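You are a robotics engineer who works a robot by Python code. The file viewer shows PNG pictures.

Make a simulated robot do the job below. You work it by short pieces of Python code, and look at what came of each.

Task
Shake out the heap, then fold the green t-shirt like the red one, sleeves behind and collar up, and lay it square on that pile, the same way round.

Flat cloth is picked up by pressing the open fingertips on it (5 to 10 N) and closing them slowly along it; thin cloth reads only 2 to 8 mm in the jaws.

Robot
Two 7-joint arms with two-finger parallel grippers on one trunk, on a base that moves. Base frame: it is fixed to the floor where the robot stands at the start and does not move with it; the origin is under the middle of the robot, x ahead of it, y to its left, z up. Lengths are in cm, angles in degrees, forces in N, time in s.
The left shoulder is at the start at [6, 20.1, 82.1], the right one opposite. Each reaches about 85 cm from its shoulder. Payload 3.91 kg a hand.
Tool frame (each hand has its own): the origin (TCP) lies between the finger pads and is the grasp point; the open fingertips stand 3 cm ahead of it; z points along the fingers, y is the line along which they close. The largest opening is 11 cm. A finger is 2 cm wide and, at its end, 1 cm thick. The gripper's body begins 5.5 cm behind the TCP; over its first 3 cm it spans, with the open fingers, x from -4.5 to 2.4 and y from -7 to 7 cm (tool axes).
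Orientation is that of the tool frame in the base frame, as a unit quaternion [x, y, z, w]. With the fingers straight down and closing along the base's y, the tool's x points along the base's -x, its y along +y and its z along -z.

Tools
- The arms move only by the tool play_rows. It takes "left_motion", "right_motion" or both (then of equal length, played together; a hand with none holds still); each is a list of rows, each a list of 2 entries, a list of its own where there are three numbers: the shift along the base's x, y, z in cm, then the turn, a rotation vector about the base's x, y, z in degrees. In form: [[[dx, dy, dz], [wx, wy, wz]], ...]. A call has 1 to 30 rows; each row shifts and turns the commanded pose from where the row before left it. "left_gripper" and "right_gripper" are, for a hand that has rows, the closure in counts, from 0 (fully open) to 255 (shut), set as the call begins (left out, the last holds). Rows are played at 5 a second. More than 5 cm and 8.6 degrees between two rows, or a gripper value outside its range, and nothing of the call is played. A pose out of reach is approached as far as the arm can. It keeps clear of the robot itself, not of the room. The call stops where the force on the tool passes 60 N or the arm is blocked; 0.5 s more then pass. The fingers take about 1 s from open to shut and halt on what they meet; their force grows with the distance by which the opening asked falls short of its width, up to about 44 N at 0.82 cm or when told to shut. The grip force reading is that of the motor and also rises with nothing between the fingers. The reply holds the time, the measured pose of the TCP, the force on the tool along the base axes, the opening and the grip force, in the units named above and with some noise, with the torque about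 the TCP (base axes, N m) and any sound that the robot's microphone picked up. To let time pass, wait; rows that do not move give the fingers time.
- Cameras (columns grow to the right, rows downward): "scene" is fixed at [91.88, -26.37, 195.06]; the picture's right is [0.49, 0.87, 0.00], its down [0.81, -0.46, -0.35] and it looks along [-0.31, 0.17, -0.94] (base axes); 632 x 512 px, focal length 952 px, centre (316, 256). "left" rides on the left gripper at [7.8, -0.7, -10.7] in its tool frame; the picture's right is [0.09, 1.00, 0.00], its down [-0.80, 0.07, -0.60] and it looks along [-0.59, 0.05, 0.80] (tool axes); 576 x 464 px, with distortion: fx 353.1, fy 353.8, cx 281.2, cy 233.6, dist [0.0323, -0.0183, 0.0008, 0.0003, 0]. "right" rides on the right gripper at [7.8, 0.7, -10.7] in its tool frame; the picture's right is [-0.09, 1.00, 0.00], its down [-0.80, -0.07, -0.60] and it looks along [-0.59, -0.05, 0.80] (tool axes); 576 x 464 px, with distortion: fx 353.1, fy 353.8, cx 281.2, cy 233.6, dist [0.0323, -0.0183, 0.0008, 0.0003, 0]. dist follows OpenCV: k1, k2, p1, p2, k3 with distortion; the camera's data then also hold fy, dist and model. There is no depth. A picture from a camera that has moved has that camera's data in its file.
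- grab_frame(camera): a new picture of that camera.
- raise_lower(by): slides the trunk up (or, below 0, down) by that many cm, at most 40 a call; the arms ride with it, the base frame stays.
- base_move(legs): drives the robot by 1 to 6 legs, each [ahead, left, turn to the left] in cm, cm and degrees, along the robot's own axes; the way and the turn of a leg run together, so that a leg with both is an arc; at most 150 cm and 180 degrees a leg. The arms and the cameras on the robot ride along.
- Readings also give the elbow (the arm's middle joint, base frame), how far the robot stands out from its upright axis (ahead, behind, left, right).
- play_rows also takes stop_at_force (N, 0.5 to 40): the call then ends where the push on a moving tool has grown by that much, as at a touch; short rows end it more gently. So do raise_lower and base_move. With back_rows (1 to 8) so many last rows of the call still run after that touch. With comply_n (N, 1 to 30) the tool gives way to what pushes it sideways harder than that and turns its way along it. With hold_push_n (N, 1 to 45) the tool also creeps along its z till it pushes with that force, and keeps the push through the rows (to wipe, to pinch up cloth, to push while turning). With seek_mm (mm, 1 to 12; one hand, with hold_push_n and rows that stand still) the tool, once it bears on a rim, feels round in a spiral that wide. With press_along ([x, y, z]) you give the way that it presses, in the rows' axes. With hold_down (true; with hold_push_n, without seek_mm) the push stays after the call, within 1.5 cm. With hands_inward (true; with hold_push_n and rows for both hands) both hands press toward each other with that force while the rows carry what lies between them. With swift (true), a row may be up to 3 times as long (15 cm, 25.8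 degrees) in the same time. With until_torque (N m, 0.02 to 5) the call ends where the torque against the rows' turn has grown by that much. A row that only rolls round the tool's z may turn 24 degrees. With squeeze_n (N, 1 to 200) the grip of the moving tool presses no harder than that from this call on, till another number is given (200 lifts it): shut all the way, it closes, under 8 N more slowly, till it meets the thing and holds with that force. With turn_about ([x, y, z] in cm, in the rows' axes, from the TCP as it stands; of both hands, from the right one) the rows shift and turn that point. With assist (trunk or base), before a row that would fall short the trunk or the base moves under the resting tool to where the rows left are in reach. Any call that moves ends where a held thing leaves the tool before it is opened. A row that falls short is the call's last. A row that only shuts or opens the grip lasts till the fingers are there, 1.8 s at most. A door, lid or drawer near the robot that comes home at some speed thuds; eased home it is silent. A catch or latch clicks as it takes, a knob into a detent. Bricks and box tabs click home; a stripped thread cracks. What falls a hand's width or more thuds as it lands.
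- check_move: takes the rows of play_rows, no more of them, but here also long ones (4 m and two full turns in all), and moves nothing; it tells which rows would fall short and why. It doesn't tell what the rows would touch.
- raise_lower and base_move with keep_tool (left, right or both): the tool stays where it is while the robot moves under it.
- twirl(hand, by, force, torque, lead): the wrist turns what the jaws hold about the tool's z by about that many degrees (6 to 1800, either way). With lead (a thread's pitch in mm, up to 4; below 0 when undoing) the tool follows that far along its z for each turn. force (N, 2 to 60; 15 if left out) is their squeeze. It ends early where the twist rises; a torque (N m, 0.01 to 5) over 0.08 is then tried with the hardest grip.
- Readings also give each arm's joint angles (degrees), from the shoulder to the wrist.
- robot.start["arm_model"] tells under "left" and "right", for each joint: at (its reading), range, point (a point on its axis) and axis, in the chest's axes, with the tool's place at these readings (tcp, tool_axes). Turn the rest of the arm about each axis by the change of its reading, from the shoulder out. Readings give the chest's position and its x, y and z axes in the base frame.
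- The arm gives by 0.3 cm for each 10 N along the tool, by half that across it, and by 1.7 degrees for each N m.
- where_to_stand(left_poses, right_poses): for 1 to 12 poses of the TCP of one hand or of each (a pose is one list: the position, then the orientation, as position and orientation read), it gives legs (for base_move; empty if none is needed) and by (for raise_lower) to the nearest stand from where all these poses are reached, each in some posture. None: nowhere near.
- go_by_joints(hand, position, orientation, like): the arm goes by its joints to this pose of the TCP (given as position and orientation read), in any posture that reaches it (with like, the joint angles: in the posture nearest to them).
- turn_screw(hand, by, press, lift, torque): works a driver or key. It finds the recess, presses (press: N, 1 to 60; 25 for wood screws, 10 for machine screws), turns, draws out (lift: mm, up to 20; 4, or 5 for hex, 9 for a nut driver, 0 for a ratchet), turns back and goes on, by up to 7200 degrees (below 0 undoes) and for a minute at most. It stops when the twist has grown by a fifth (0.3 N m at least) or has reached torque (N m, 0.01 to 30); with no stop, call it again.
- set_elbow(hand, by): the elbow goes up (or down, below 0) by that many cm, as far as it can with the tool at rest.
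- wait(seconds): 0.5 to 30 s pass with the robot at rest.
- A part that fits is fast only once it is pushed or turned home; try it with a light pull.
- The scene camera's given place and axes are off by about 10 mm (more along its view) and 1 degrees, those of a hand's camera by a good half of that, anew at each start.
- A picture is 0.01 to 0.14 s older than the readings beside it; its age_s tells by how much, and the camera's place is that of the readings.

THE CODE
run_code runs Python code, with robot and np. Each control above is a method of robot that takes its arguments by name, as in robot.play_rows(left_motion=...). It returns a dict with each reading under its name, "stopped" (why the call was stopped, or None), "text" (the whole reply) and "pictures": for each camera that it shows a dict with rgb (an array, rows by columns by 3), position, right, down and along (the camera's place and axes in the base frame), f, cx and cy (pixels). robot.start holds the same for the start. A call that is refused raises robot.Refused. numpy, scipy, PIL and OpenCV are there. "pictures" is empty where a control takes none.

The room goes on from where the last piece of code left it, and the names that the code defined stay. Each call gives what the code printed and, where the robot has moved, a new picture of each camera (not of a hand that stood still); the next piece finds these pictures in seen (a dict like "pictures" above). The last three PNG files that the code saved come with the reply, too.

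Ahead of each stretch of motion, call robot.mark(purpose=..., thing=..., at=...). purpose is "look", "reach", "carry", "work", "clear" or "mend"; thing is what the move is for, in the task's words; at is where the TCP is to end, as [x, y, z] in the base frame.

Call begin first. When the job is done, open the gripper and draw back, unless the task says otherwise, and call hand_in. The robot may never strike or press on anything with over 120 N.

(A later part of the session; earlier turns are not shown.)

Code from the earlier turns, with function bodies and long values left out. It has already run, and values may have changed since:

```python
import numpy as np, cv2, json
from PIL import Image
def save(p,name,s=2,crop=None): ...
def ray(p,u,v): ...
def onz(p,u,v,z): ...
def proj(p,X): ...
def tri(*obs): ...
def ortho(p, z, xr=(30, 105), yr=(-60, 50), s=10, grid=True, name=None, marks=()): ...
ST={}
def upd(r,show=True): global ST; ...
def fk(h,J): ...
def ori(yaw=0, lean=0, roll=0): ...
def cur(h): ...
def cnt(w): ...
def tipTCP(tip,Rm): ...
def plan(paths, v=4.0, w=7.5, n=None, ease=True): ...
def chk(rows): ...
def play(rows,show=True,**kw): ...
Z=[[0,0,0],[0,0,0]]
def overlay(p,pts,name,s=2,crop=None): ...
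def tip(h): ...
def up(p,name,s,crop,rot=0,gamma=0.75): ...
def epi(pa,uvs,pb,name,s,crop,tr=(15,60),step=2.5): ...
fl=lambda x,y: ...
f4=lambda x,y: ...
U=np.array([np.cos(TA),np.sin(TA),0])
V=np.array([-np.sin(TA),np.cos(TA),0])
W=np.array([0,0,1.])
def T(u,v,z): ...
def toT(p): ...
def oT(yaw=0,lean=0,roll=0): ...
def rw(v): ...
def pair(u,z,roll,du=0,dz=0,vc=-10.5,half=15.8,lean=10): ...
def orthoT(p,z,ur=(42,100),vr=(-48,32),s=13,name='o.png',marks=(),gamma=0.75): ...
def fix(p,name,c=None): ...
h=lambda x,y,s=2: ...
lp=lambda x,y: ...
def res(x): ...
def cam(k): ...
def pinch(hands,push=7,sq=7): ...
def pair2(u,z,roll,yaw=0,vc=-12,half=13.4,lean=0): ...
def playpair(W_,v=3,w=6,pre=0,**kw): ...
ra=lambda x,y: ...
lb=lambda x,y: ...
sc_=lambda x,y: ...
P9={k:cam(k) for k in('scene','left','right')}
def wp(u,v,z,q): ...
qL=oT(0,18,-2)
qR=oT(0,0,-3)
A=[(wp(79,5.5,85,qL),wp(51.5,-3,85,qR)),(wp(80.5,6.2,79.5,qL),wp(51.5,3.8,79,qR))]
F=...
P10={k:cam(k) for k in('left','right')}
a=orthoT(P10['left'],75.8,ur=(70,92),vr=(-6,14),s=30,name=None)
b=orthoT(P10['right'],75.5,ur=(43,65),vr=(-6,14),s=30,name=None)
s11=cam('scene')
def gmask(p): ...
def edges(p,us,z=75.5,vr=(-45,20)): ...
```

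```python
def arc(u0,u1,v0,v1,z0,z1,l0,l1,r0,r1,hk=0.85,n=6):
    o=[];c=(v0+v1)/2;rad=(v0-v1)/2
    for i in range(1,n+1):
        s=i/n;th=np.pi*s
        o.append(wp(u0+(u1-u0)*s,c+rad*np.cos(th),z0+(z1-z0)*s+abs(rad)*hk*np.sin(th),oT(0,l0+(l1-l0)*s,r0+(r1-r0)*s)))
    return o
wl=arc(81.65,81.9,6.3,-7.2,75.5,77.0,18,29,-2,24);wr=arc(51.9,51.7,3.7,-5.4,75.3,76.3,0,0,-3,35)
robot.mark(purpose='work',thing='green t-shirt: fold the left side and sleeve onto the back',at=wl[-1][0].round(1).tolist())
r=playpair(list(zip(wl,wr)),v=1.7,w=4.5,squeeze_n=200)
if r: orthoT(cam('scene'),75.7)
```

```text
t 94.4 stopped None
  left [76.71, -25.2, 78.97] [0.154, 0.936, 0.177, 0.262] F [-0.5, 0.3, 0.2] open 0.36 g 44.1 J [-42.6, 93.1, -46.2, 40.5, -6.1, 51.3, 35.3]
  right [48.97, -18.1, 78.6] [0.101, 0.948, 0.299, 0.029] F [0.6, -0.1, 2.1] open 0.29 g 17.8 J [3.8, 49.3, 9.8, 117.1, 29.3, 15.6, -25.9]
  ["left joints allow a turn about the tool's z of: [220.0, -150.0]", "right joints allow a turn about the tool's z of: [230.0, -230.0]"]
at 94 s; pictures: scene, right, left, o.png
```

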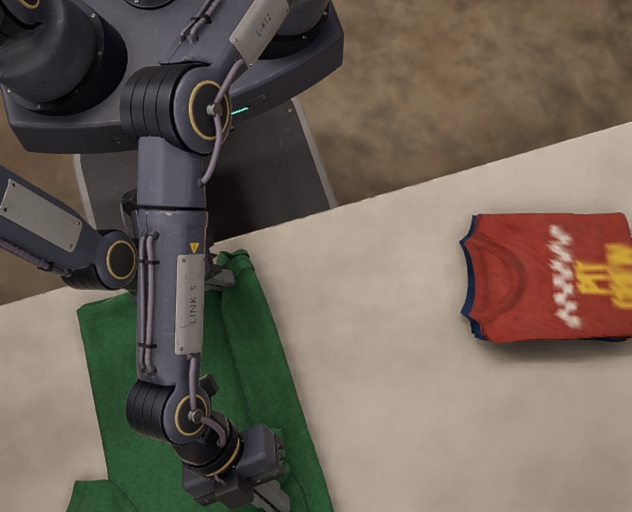

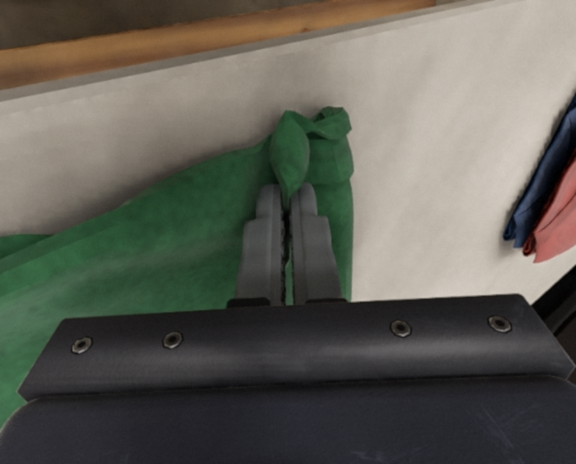

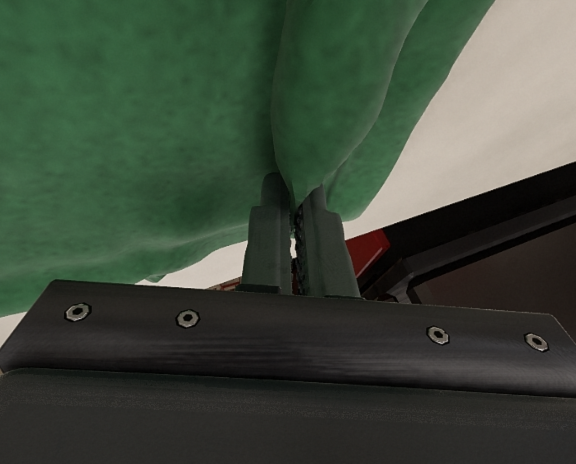

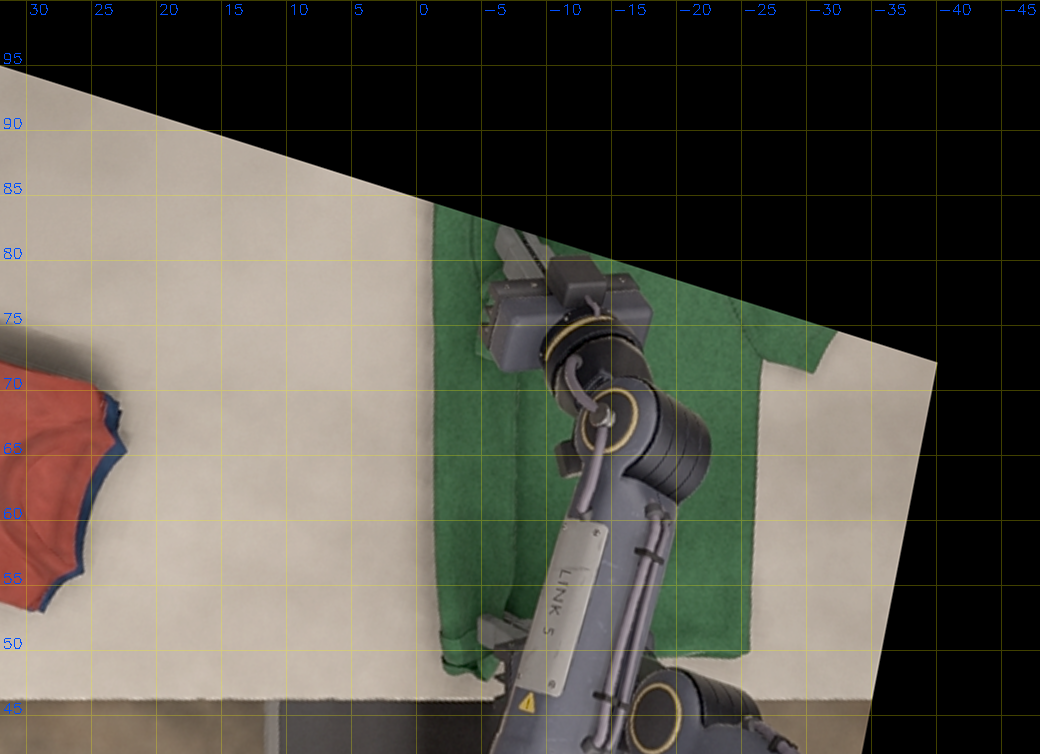

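```python
qL2=oT(0,0,3);qR2=oT(0,15,2)
W_=[(wp(82,-10.5,79,oT(0,28,22)),wp(51.7,-9,78.3,oT(0,0,32))),
    (wp(79,-10,87,oT(0,22,10)),wp(53,-17,85,oT(0,2,18))),
    (wp(67,-9,90,oT(0,10,3)),wp(64,-31,88,oT(0,8,5))),
    (wp(54,-16,86,oT(0,2,3)),wp(77,-30,85,qR2)),
    (wp(51.8,-24.6,79,qL2),wp(80.5,-28.3,79.5,qR2))]
rows=plan({'left':[x[0] for x in W_],'right':[x[1] for x in W_]},v=3.2,w=6);c=chk(rows)
if 'every row' in c['text']:
    robot.mark(purpose='clear',thing='left fold of the green t-shirt',at=W_[0][0][0].round(1).tolist())
    up_=[rw([0,0,.3]),rw([0,0,.3]),Z]
    upd(robot.play_rows(left_motion=up_,right_motion=up_,left_gripper=cnt(2.4),right_gripper=cnt(2.0)),False);print(ST['left_opening'],ST['right_opening'],ST['right_ft_force'])
    r=playpair(W_[:2],v=2.5,w=6)
```

```text
check 20 every row is in reach
2.45 1.98 [0.4, -0.2, 0.8]
t 98.1 stopped None
  left [73.83, -26.89, 89.73] [0.123, 0.97, 0.066, 0.199] F [-0.2, 0.2, -0.1] open 2.45 g 0.1 J [-44.2, 76.2, -38.0, 46.6, 0.0, 57.4, 28.6]
  right [47.88, -28.82, 87.89] [0.112, 0.981, 0.154, 0.034] F [0.1, -0.3, 0.2] open 1.98 g 0.2 J [-16.9, 27.2, -17.0, 117.7, 10.0, 34.3, -6.1]
  ["left joints allow a turn about the tool's z of: [220.0, -160.0]", "right joints allow a turn about the tool's z of: [220.0, -230.0]"]
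at 98 s; pictures: scene, right, left
```

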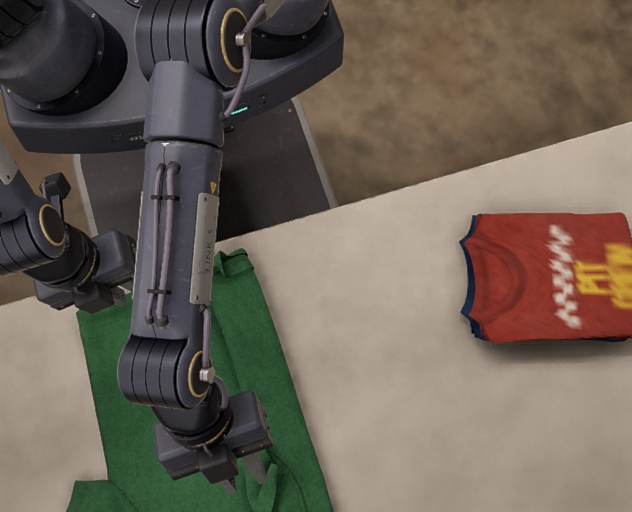

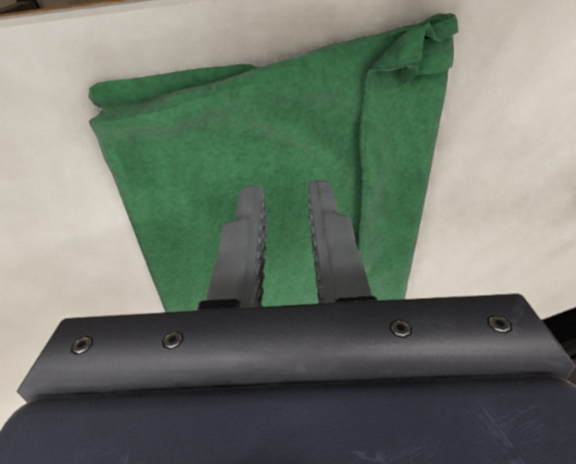

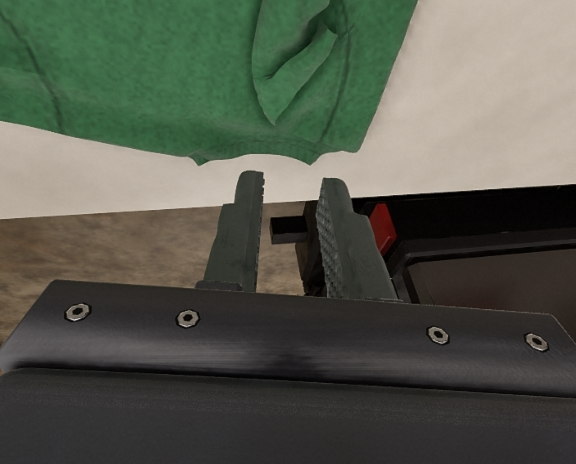

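```python
P12={k:cam(k) for k in('left','right')}
robot.mark(purpose='reach',thing='right edge of the green t-shirt: sleeve and hem corner',at=W_[-1][1][0].round(1).tolist())
r=playpair(W_[2:],v=3.5,w=7,left_gripper=cnt(3.5),right_gripper=cnt(4.2))
P13={k:cam(k) for k in('left','right','scene')}
a=orthoT(P13['right'],75.6,ur=(70,92),vr=(-38,-18),s=30,name=None);b=orthoT(P13['left'],75.5,ur=(43,65),vr=(-34,-14),s=30,name=None)
Image.fromarray(np.hstack([a,b])).save('a.png');orthoT(P12['left'],75.7,ur=(72,94),vr=(-28,4),s=30,name='b.png');
```

```text
t 101.3 stopped None
  left [45.3, -35.08, 82.06] [0.105, 0.994, 0.025, 0.004] F [0.0, 0.2, 0.1] open 3.46 g 0.1 J [-65.0, 74.7, -26.3, 70.5, 14.1, 56.7, 43.6]
  right [71.81, -44.69, 82.26] [0.107, 0.985, 0.003, 0.132] F [0.0, -0.2, 0.1] open 4.18 g 0.1 J [-6.1, 60.3, -22.2, 62.1, 3.4, 42.8, -7.2]
  ["left joints allow a turn about the tool's z of: [250.0, -30.0]", "right joints allow a turn about the tool's z of: [10.0, -190.0]"]
at 101 s; pictures: scene, right, left, a.png, b.png
```

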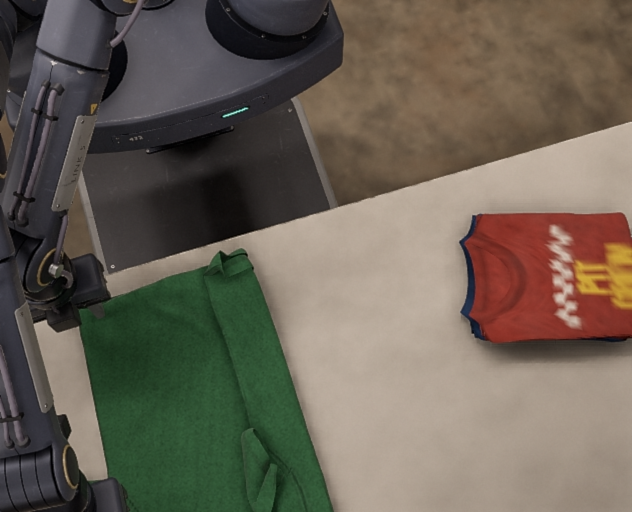

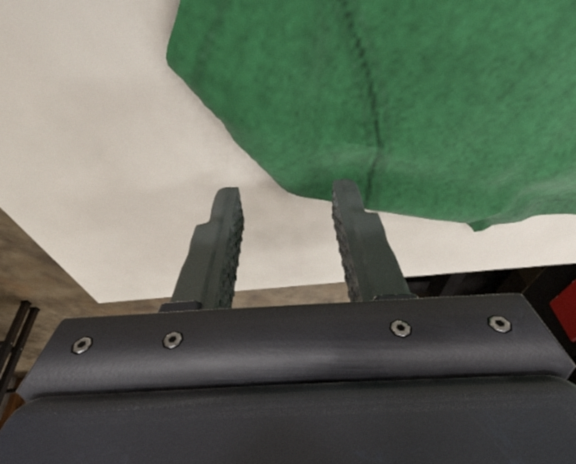

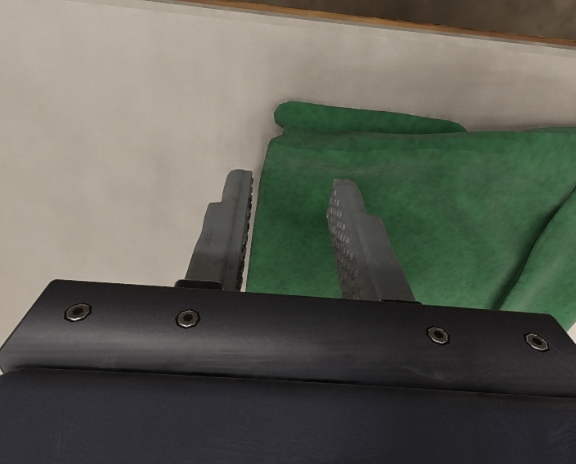

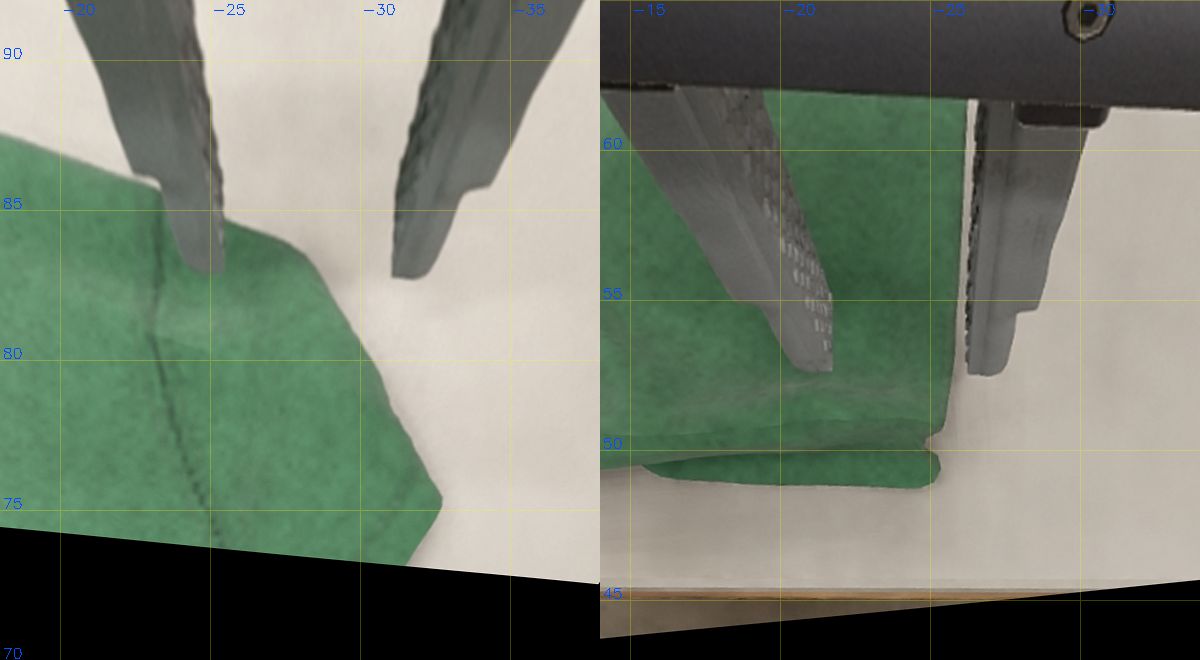

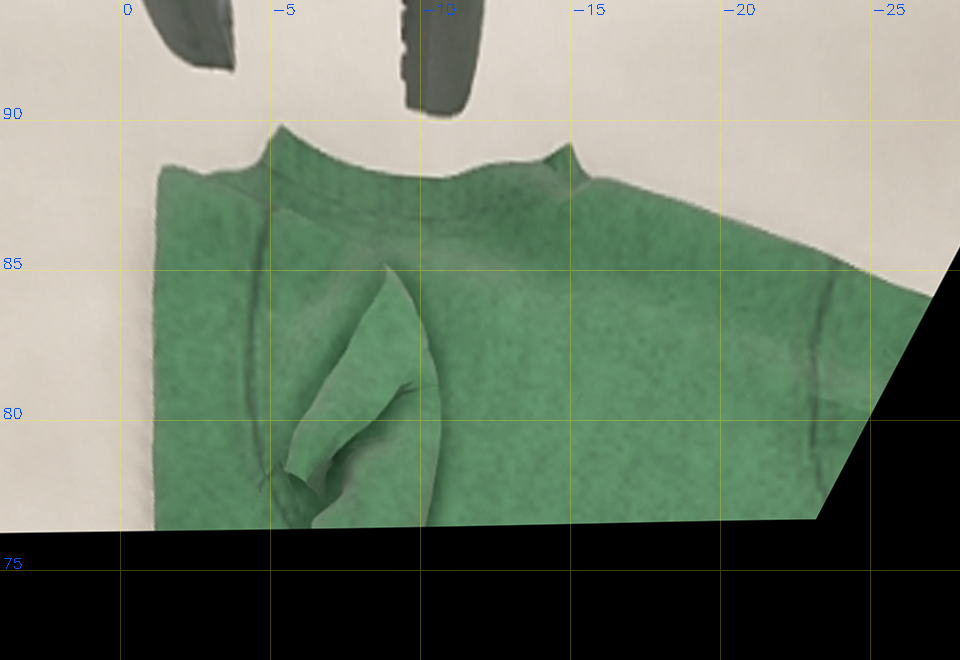

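```python
r=playpair([(wp(52.2,-24.8,75.9,qL2),wp(80.6,-28.7,76.3,qR2))],v=1.5,show=False)
pinch(['left','right'])
s14=cam('scene');orthoT(s14,75.7);print(edges(P13['scene'],[52,55,60,65,70,75,80],75.7));print(edges(s14,[52,55,60,65,70,75,80],75.7))
```

```text
[('left', [52.27, -24.88, 75.14], [-0.4, 0.9, 7.9]), ('right', [80.68, -28.74, 75.37], [-1.2, -0.3, 8.4])]
[('left', [52.29, -24.91, 75.22], [-0.9, 1.1, 7.6], 0.29, 9.0), ('right', [80.72, -28.69, 75.44], [0.4, 0.0, 6.6], 0.43, 10.3)] None 107.5
[(52.0, -25.5, -2.1), (55.0, -25.6, -1.7), (60.0, -25.9, -1.6), (65.0, -26.1, -1.6), (70.0, -26.3, -1.5), (75.0, -24.8, -1.5), (80.0, -15.3, -1.4)]
[(52.0, -22.6, -3.2), (55.0, -25.9, -3.0), (60.0, -27.0, -2.9), (65.0, -27.6, -3.1), (70.0, -28.0, -3.2), (75.0, -24.8, -3.3), (80.0, -15.3, -3.3)]
at 108 s; pictures: scene, right, left, o.png
```

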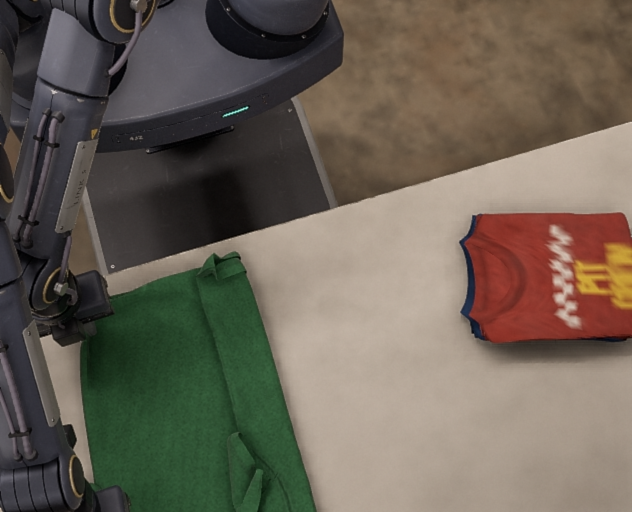

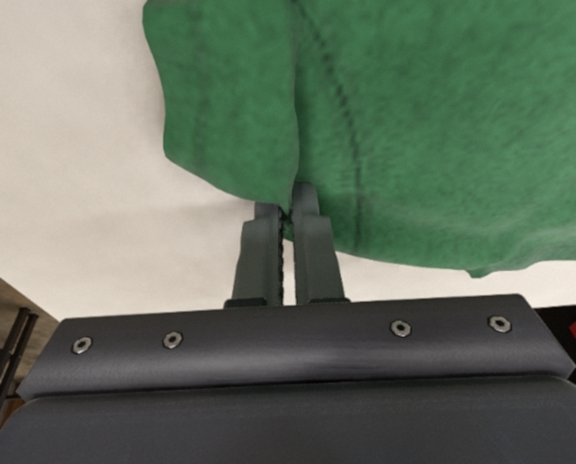

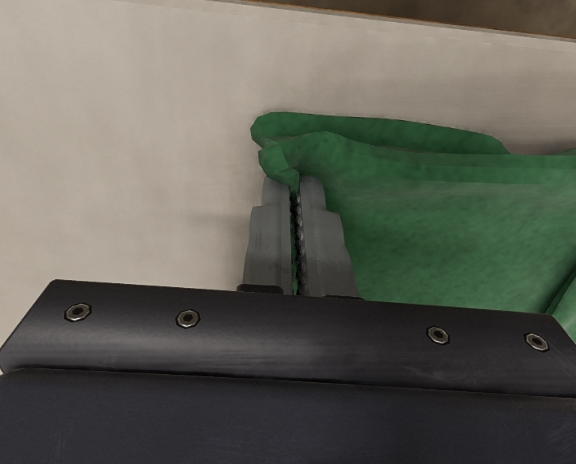

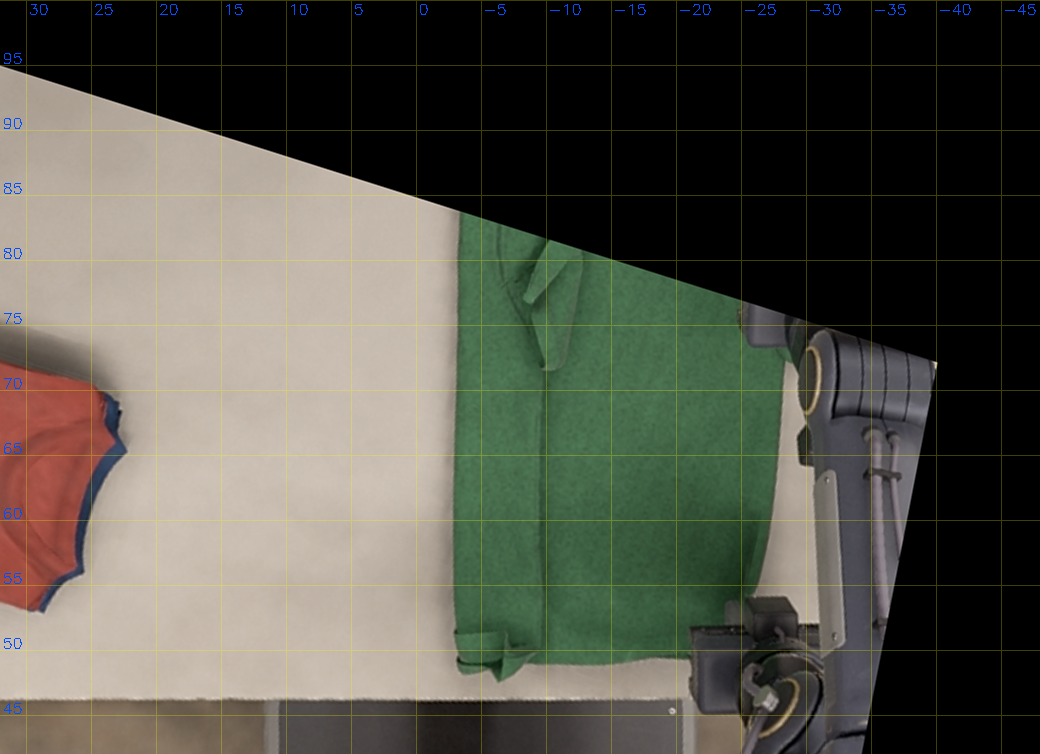

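```python
wr=arc(80.7,81.1,-28.7,-15.2,75.5,77.1,15,22,2,-30);wl=arc(52.3,52.0,-24.9,-16.6,75.3,76.3,0,0,3,-35)
robot.mark(purpose='work',thing='green t-shirt: fold the right side and sleeve onto the back',at=wr[-1][0].round(1).tolist())
r=playpair(list(zip(wl,wr)),v=1.7,w=4.5,squeeze_n=200)
if r: s15=cam('scene');orthoT(s15,75.7);print(edges(s15,[52,55,60,65,70,75,80],75.7))
```

```text
t 111.5 stopped None
  left [47.66, -25.46, 78.49] [0.103, 0.947, -0.301, -0.033] F [0.8, 0.2, 2.5] open 0.22 g 43.9 J [-15.3, 60.1, 12.3, 106.7, 22.9, 8.9, -1.6]
  right [75.12, -30.59, 79.26] [0.053, 0.948, -0.272, 0.155] F [0.2, -0.1, 0.1] open 0.32 g 44.0 J [-36.8, 83.9, -46.2, 56.8, -10.9, 44.5, 27.2]
  ["left joints allow a turn about the tool's z of: [250.0, -90.0]", "right joints allow a turn about the tool's z of: [30.0, -220.0]"]
[(52.0, -20.8, -17.8), (55.0, -21.0, -9.3), (60.0, -21.2, -8.9), (65.0, -21.1, -11.0), (70.0, -21.0, -11.0), (75.0, -21.1, -3.3), (80.0, -8.2, -3.3)]
at 112 s; pictures: scene, right, left, o.png
```

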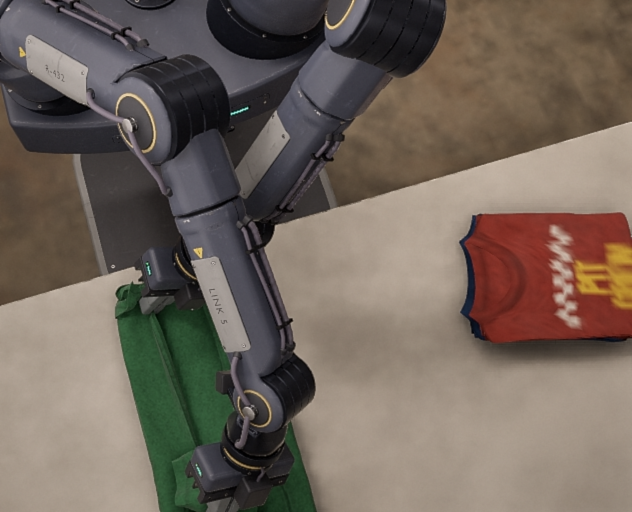

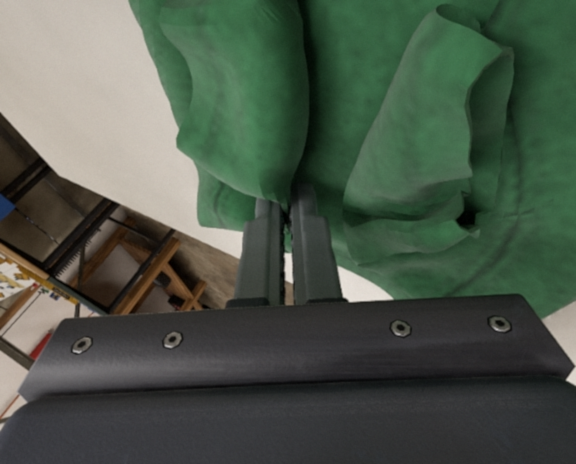

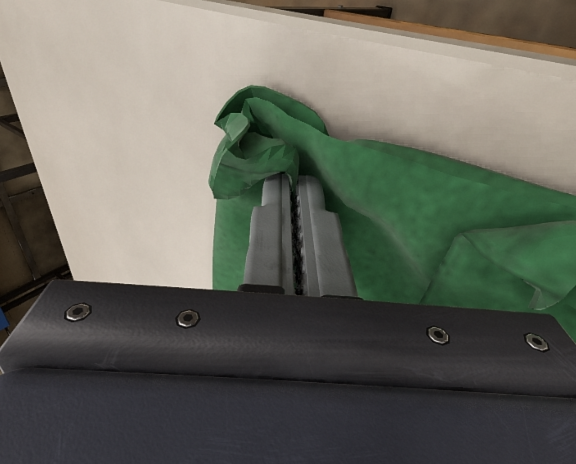

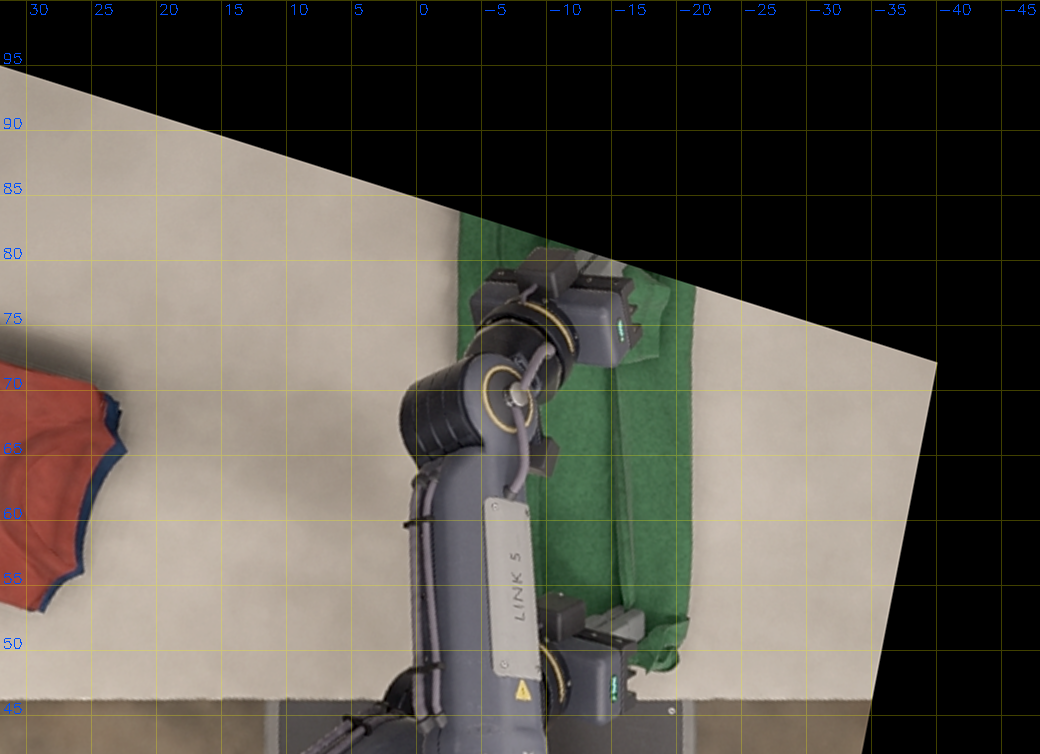

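```python
W_=[(wp(52,-13,78.3,oT(0,0,-32)),wp(81.2,-13,79.8,oT(0,22,-27))),
    (wp(52.5,-6,85,oT(-20,3,-18)),wp(78,-17,87,oT(0,16,-10))),
    (wp(52,-2,87,oT(-55,8,-5)),wp(68,-22,91,oT(10,6,0)))]
rows=plan({'left':[x[0] for x in W_],'right':[x[1] for x in W_]},v=3,w=7);c=chk(rows)
if 'every row' in c['text']:
    robot.mark(purpose='clear',thing='right fold of the green t-shirt',at=W_[-1][1][0].round(1).tolist())
    upd(robot.play_rows(left_motion=up_,right_motion=up_,left_gripper=cnt(2.0),right_gripper=cnt(2.4)),False);print(ST['left_opening'],ST['right_opening'],ST['left_ft_force'])
    r=play(rows)
    P16={k:cam(k) for k in('left','right','scene')}
    a=orthoT(P16['scene'],75.9,ur=(44,94),vr=(-26,2),s=22,name=None);b=orthoT(P16['right'],75.9,ur=(44,94),vr=(-26,2),s=22,name=None)
    Image.fromarray(np.hstack([a,b])).save('a.png')
```

```text
check 12 every row is in reach
2.02 2.41 [0.4, 0.2, 0.8]
t 115.7 stopped None
  left [50.39, -12.71, 90.47] [0.55, 0.831, -0.074, 0.034] F [0.2, 0.1, -0.4] open 2.02 g 0.1 J [-31.1, 33.1, -5.2, 110.8, -10.8, 41.0, -19.7]
  right [61.39, -35.99, 94.55] [0.017, 0.998, -0.002, 0.052] F [0.1, 0.2, 0.1] open 2.41 g 0.1 J [-26.5, 39.5, -30.0, 83.7, -0.9, 55.6, -7.6]
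  ["left joints allow a turn about the tool's z of: [200.0, -250.0]", "right joints allow a turn about the tool's z of: [220.0, -190.0]"]
at 116 s; pictures: scene, right, left, a.png
```

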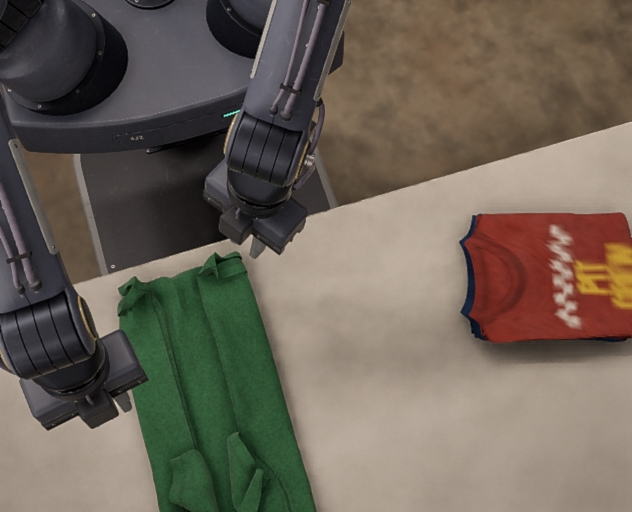

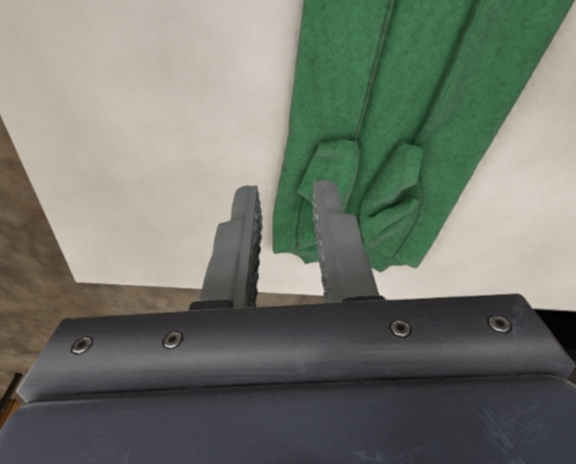

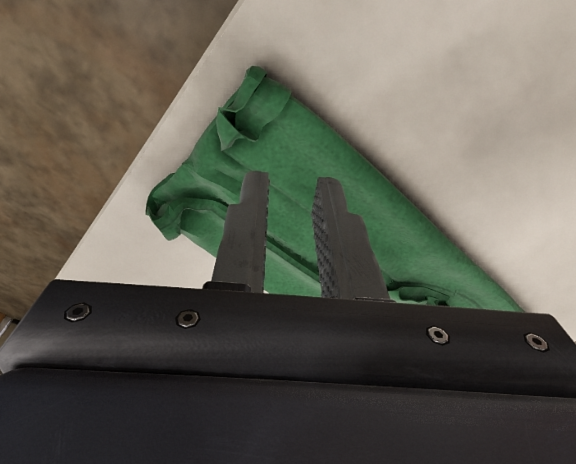

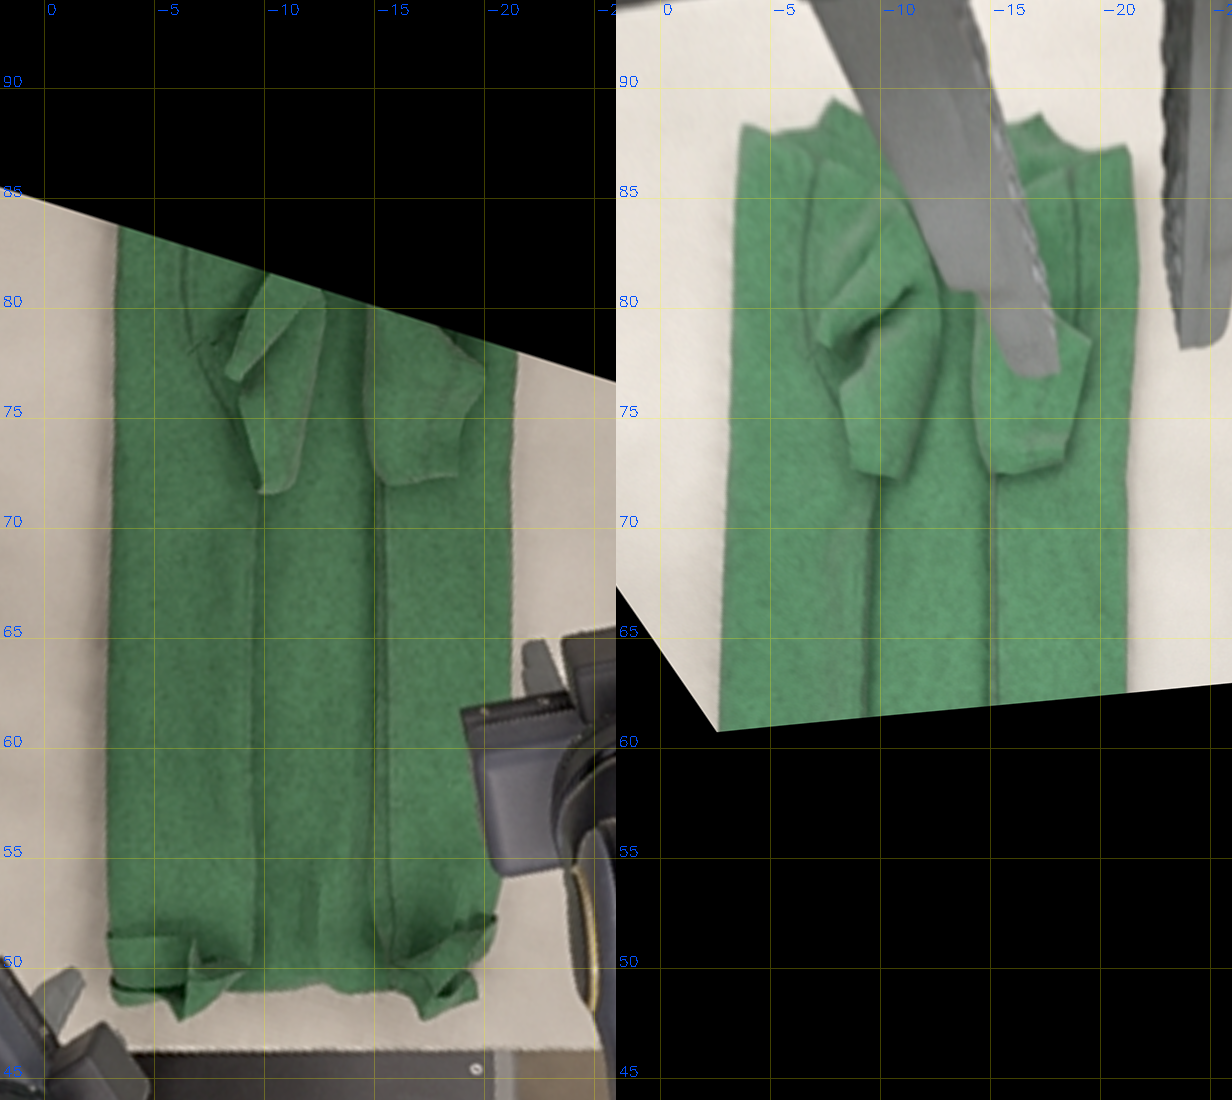

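```python
up(P16['left'],'a.png',6,(130,50,320,260),0,0.6)
up(P16['scene'],'b.png',8,(105,240,265,330),0,0.6)
def hp(u,z,roll,lean=12,vl=-6.2,vr=-17.9,du=0):
    return wp(u,vl,z,oT(-90,lean,roll)),wp(u+du,vr,z,oT(90,lean,-roll))
A=[(wp(51,-4,84,oT(-75,10,-2)),wp(57,-22,86,oT(60,10,0))),hp(50.8,79,-2)]
F=[hp(50.8,75.5,-2),hp(57,88,5),hp(68,92,15),hp(79,86,14),hp(83.5,77.5,10)]
rows=plan({'left':[x[0] for x in A+F],'right':[x[1] for x in A+F]},v=4.5,w=8);chk(rows);
```

```text
check 27 every row is in reach
at 116 s; pictures: scene, a.png, b.png
```

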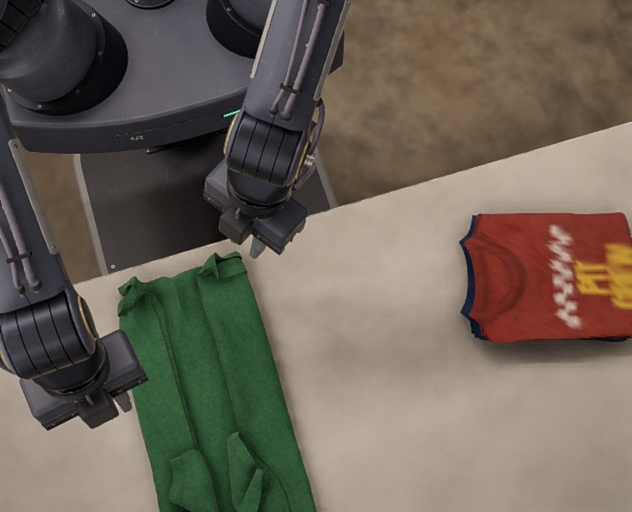

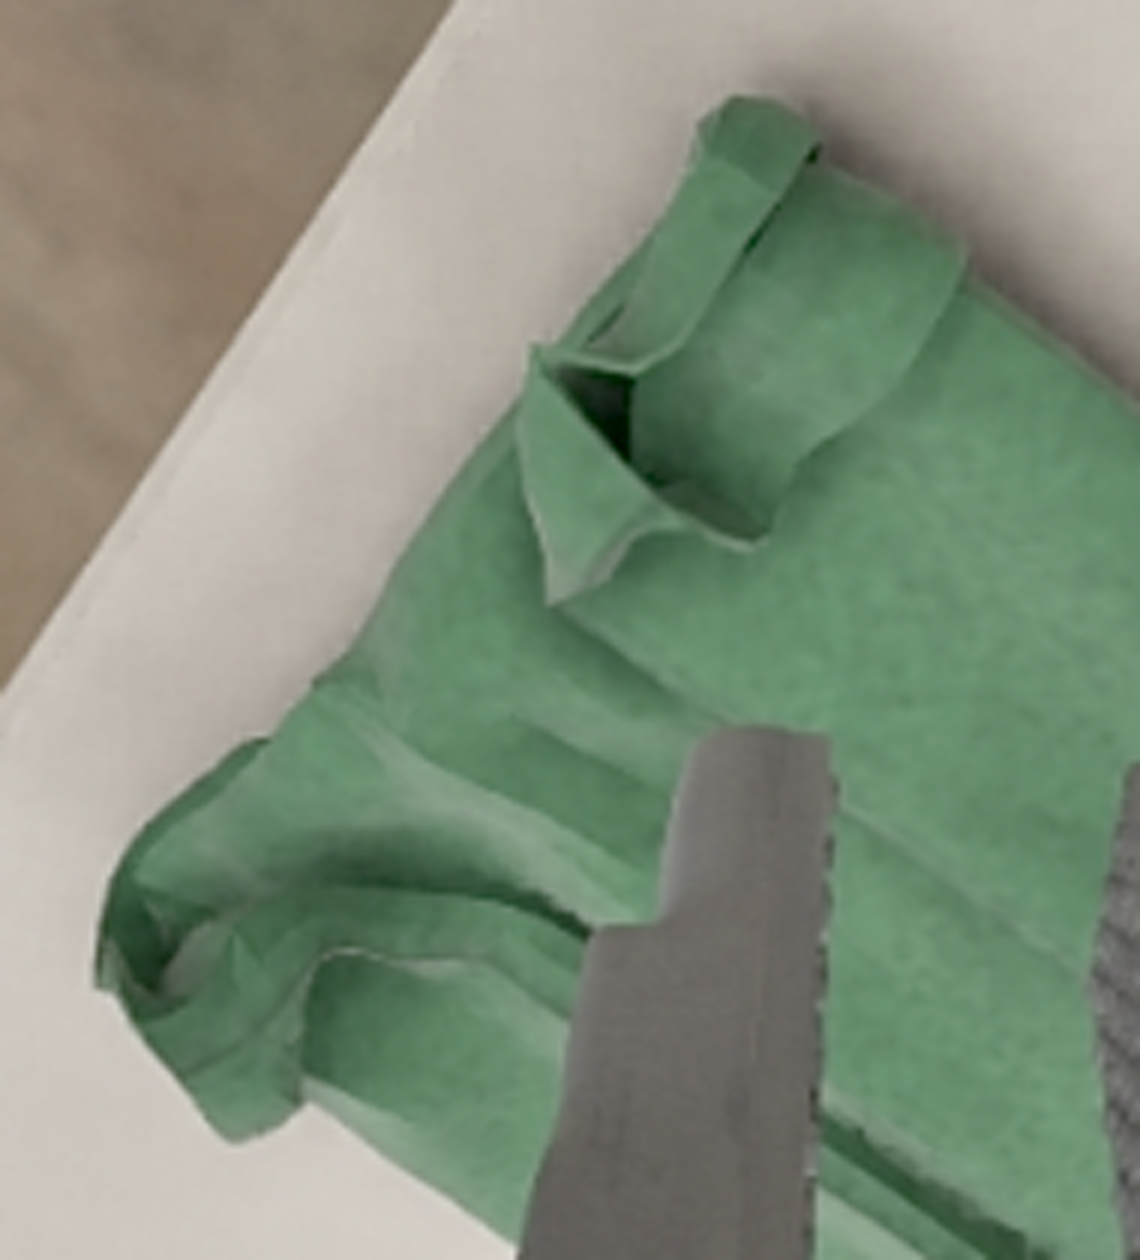

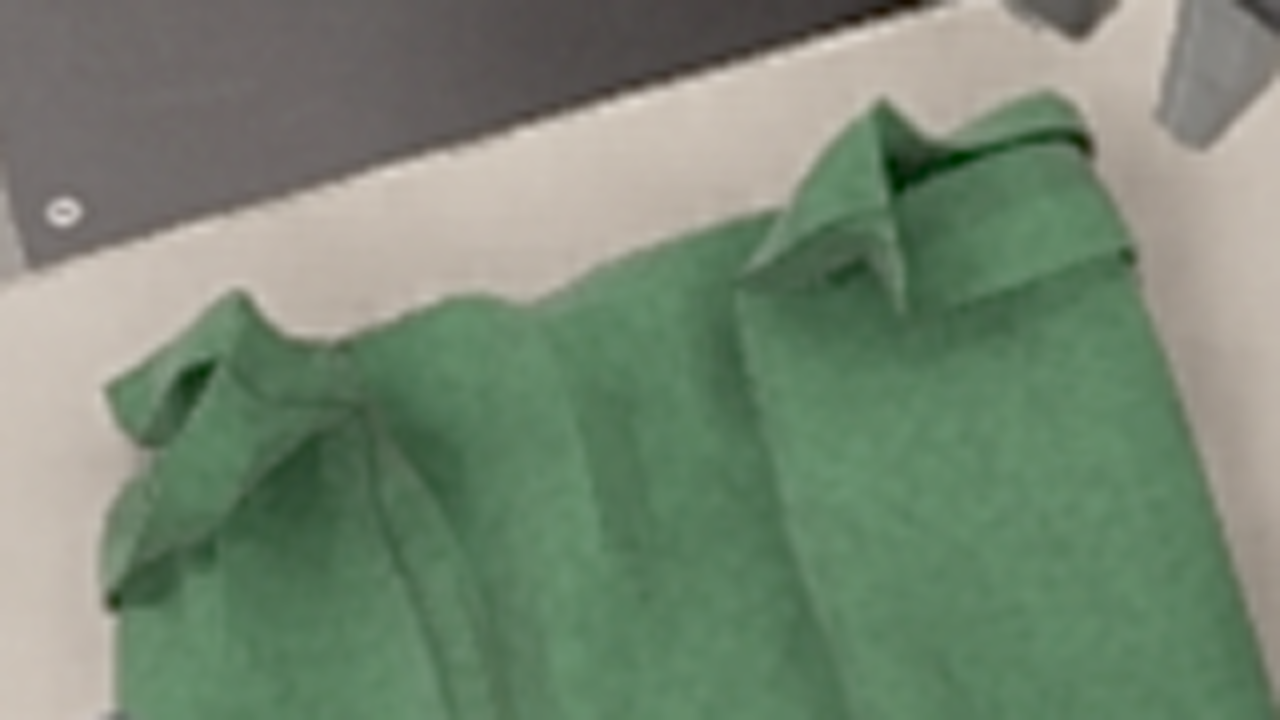

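```python
A=[(wp(50.5,-4,84,oT(-78,10,2)),wp(56,-21,85,oT(65,10,-3))),hp(49.9,79.5,6,vl=-6.0,vr=-18.0),hp(49.9,76.0,6,vl=-6.0,vr=-18.0)]
robot.mark(purpose='reach',thing='hem of the green t-shirt',at=A[-1][0][0].round(1).tolist())
r=playpair(A,v=2.8,w=7.5,left_gripper=cnt(4.6),right_gripper=cnt(4.6))
```

```text
t 119.5 stopped None
  left [47.3, -15.88, 78.9] [0.776, 0.62, -0.047, 0.106] F [0.4, 0.4, -0.3] open 4.64 g 0.0 J [-33.2, 50.5, -5.9, 117.8, -28.2, 11.8, -34.3]
  right [44.52, -28.73, 78.92] [-0.626, 0.77, 0.026, 0.117] F [0.5, -0.2, 0.6] open 4.61 g 0.3 J [-6.6, 37.9, -7.8, 127.5, -18.1, 9.3, -73.2]
  ["left joints allow a turn about the tool's z of: [180.0, -300.0]", "right joints allow a turn about the tool's z of: [330.0, -150.0]"]
at 120 s; pictures: scene, right, left
```

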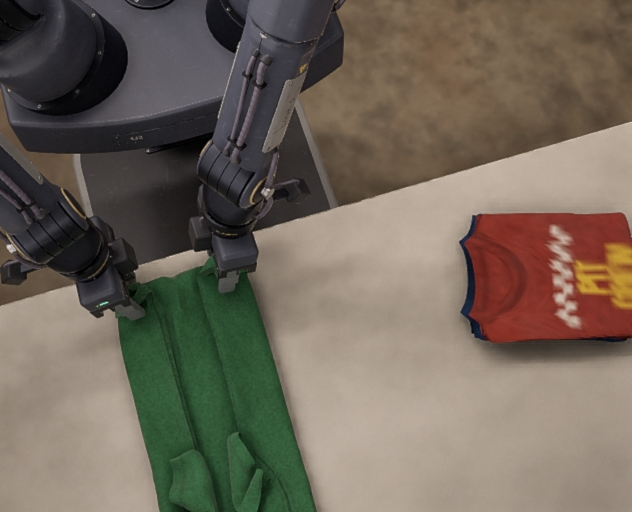

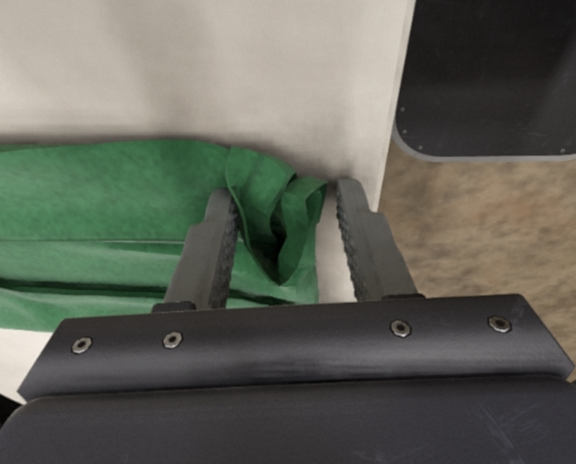

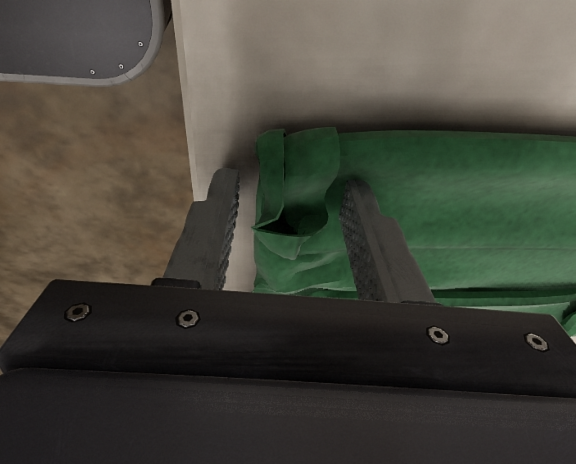

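```python
pinch(['left','right'])
s17=cam('scene')
a=orthoT(P16['scene'],75.9,ur=(44,86),vr=(-26,2),s=22,name=None);b=orthoT(s17,75.9,ur=(44,86),vr=(-26,2),s=22,name=None)
Image.fromarray(np.hstack([a,b])).save('a.png')
```

```text
[('left', [49.92, -5.99, 75.49], [0.7, 0.8, 9.5]), ('right', [49.94, -17.94, 75.53], [-0.4, 0.4, 8.5])]
[('left', [50.04, -6.07, 75.51], [0.8, 0.3, 6.4], 0.65, 10.1), ('right', [50.09, -17.95, 75.55], [0.3, -0.2, 8.2], 0.68, 20.2)] None 125.9
at 126 s; pictures: scene, right, left, a.png
```

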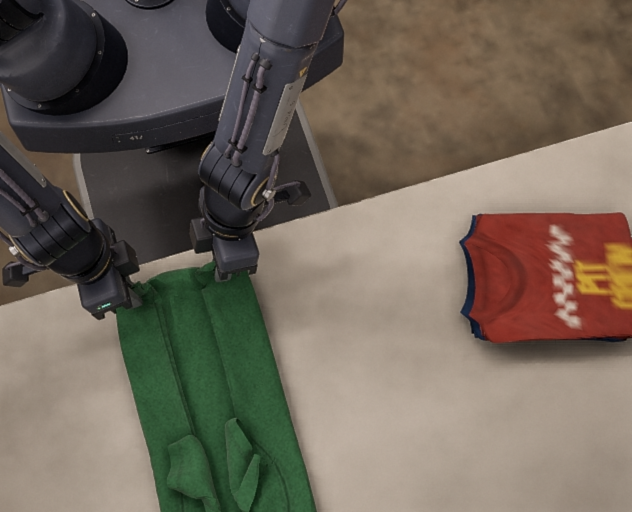

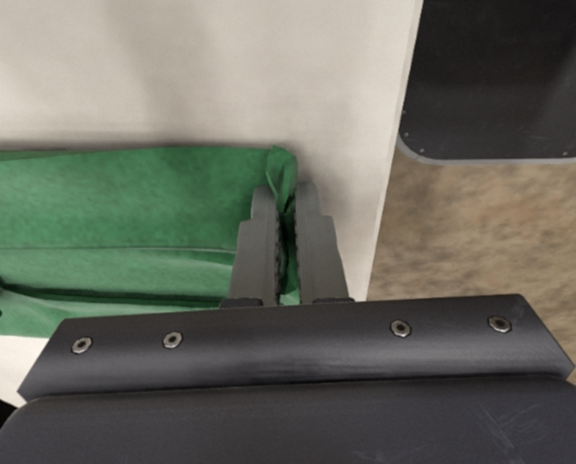

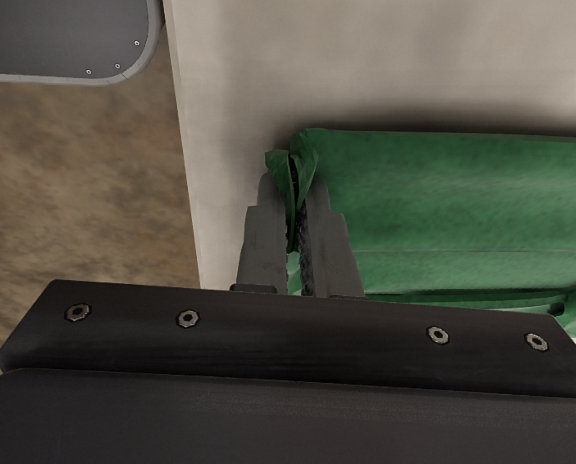

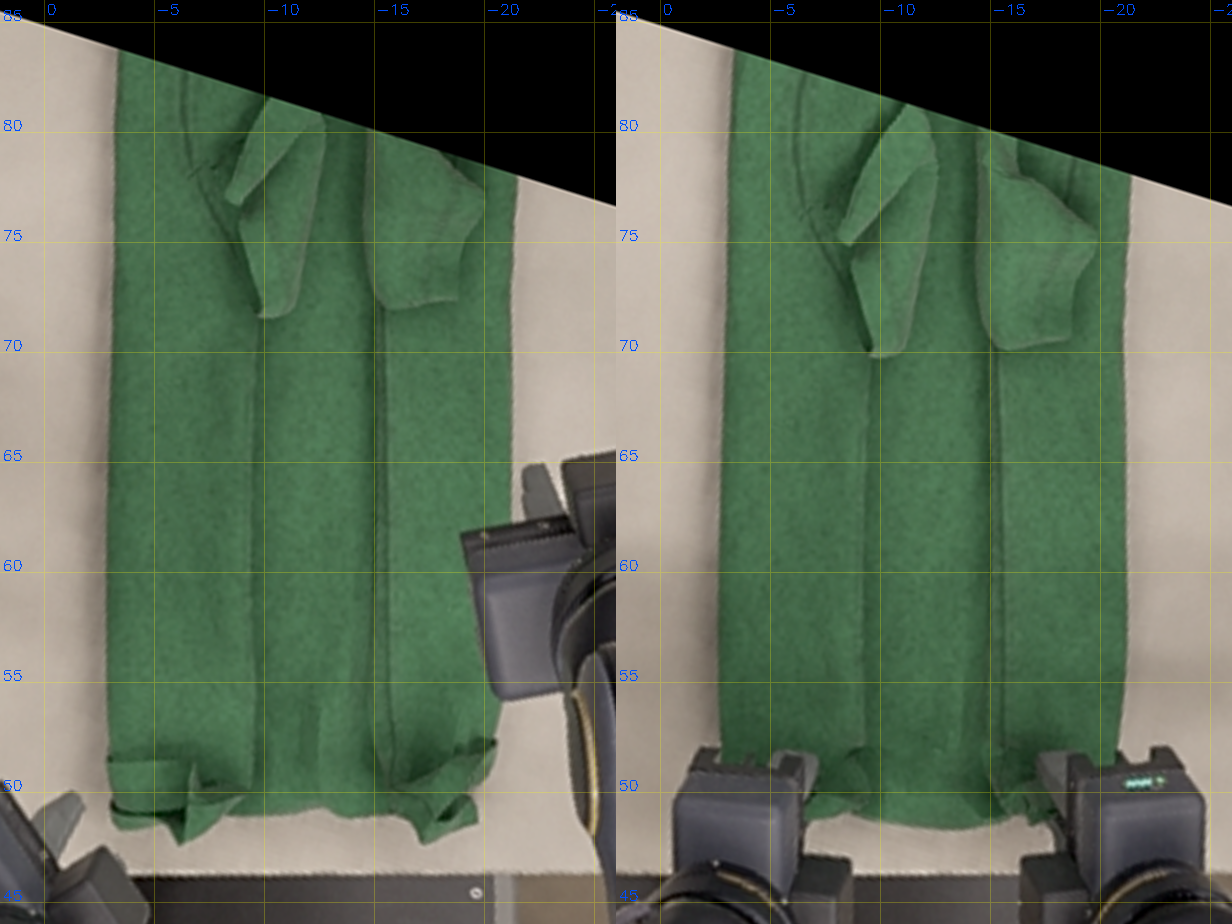

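```python
def hq(u,z,roll,s): return hp(u,z,roll,vl=-6.05-.35*s,vr=-17.95-.35*s,du=-.5*s)
W_=[hq(53,82.5,6,.1),hq(60,88.5,8,.3),hq(68,90,9,.55),hq(76,86.8,10,.8),hq(81.2,81.3,10,.95),hq(83.3,77.3,10,1)]
robot.mark(purpose='work',thing='green t-shirt: fold the hem up to the shoulders',at=W_[-1][0][0].round(1).tolist())
r=playpair(W_,v=2.6,squeeze_n=200)
if r: s18=cam('scene');orthoT(s18,76.3,ur=(55,90),vr=(-26,2),s=26,name='a.png')
```

```text
t 130.2 stopped None
  left [79.6, -23.21, 79.94] [0.777, 0.615, -0.027, 0.13] F [-0.4, 0.3, 0.6] open 0.5 g 44.2 J [-12.6, 83.7, 9.0, 29.0, -21.7, 61.2, -70.2]
  right [76.22, -35.96, 79.93] [-0.627, 0.767, 0.0, 0.138] F [0.0, 0.6, 1.4] open 0.65 g 19.4 J [1.1, 70.0, 3.0, 46.6, -12.6, 53.9, -86.4]
  ["left joints allow a turn about the tool's z of: [100.0, -250.0]", "right joints allow a turn about the tool's z of: [280.0, -90.0]"]
at 130 s; pictures: scene, right, left, a.png
```

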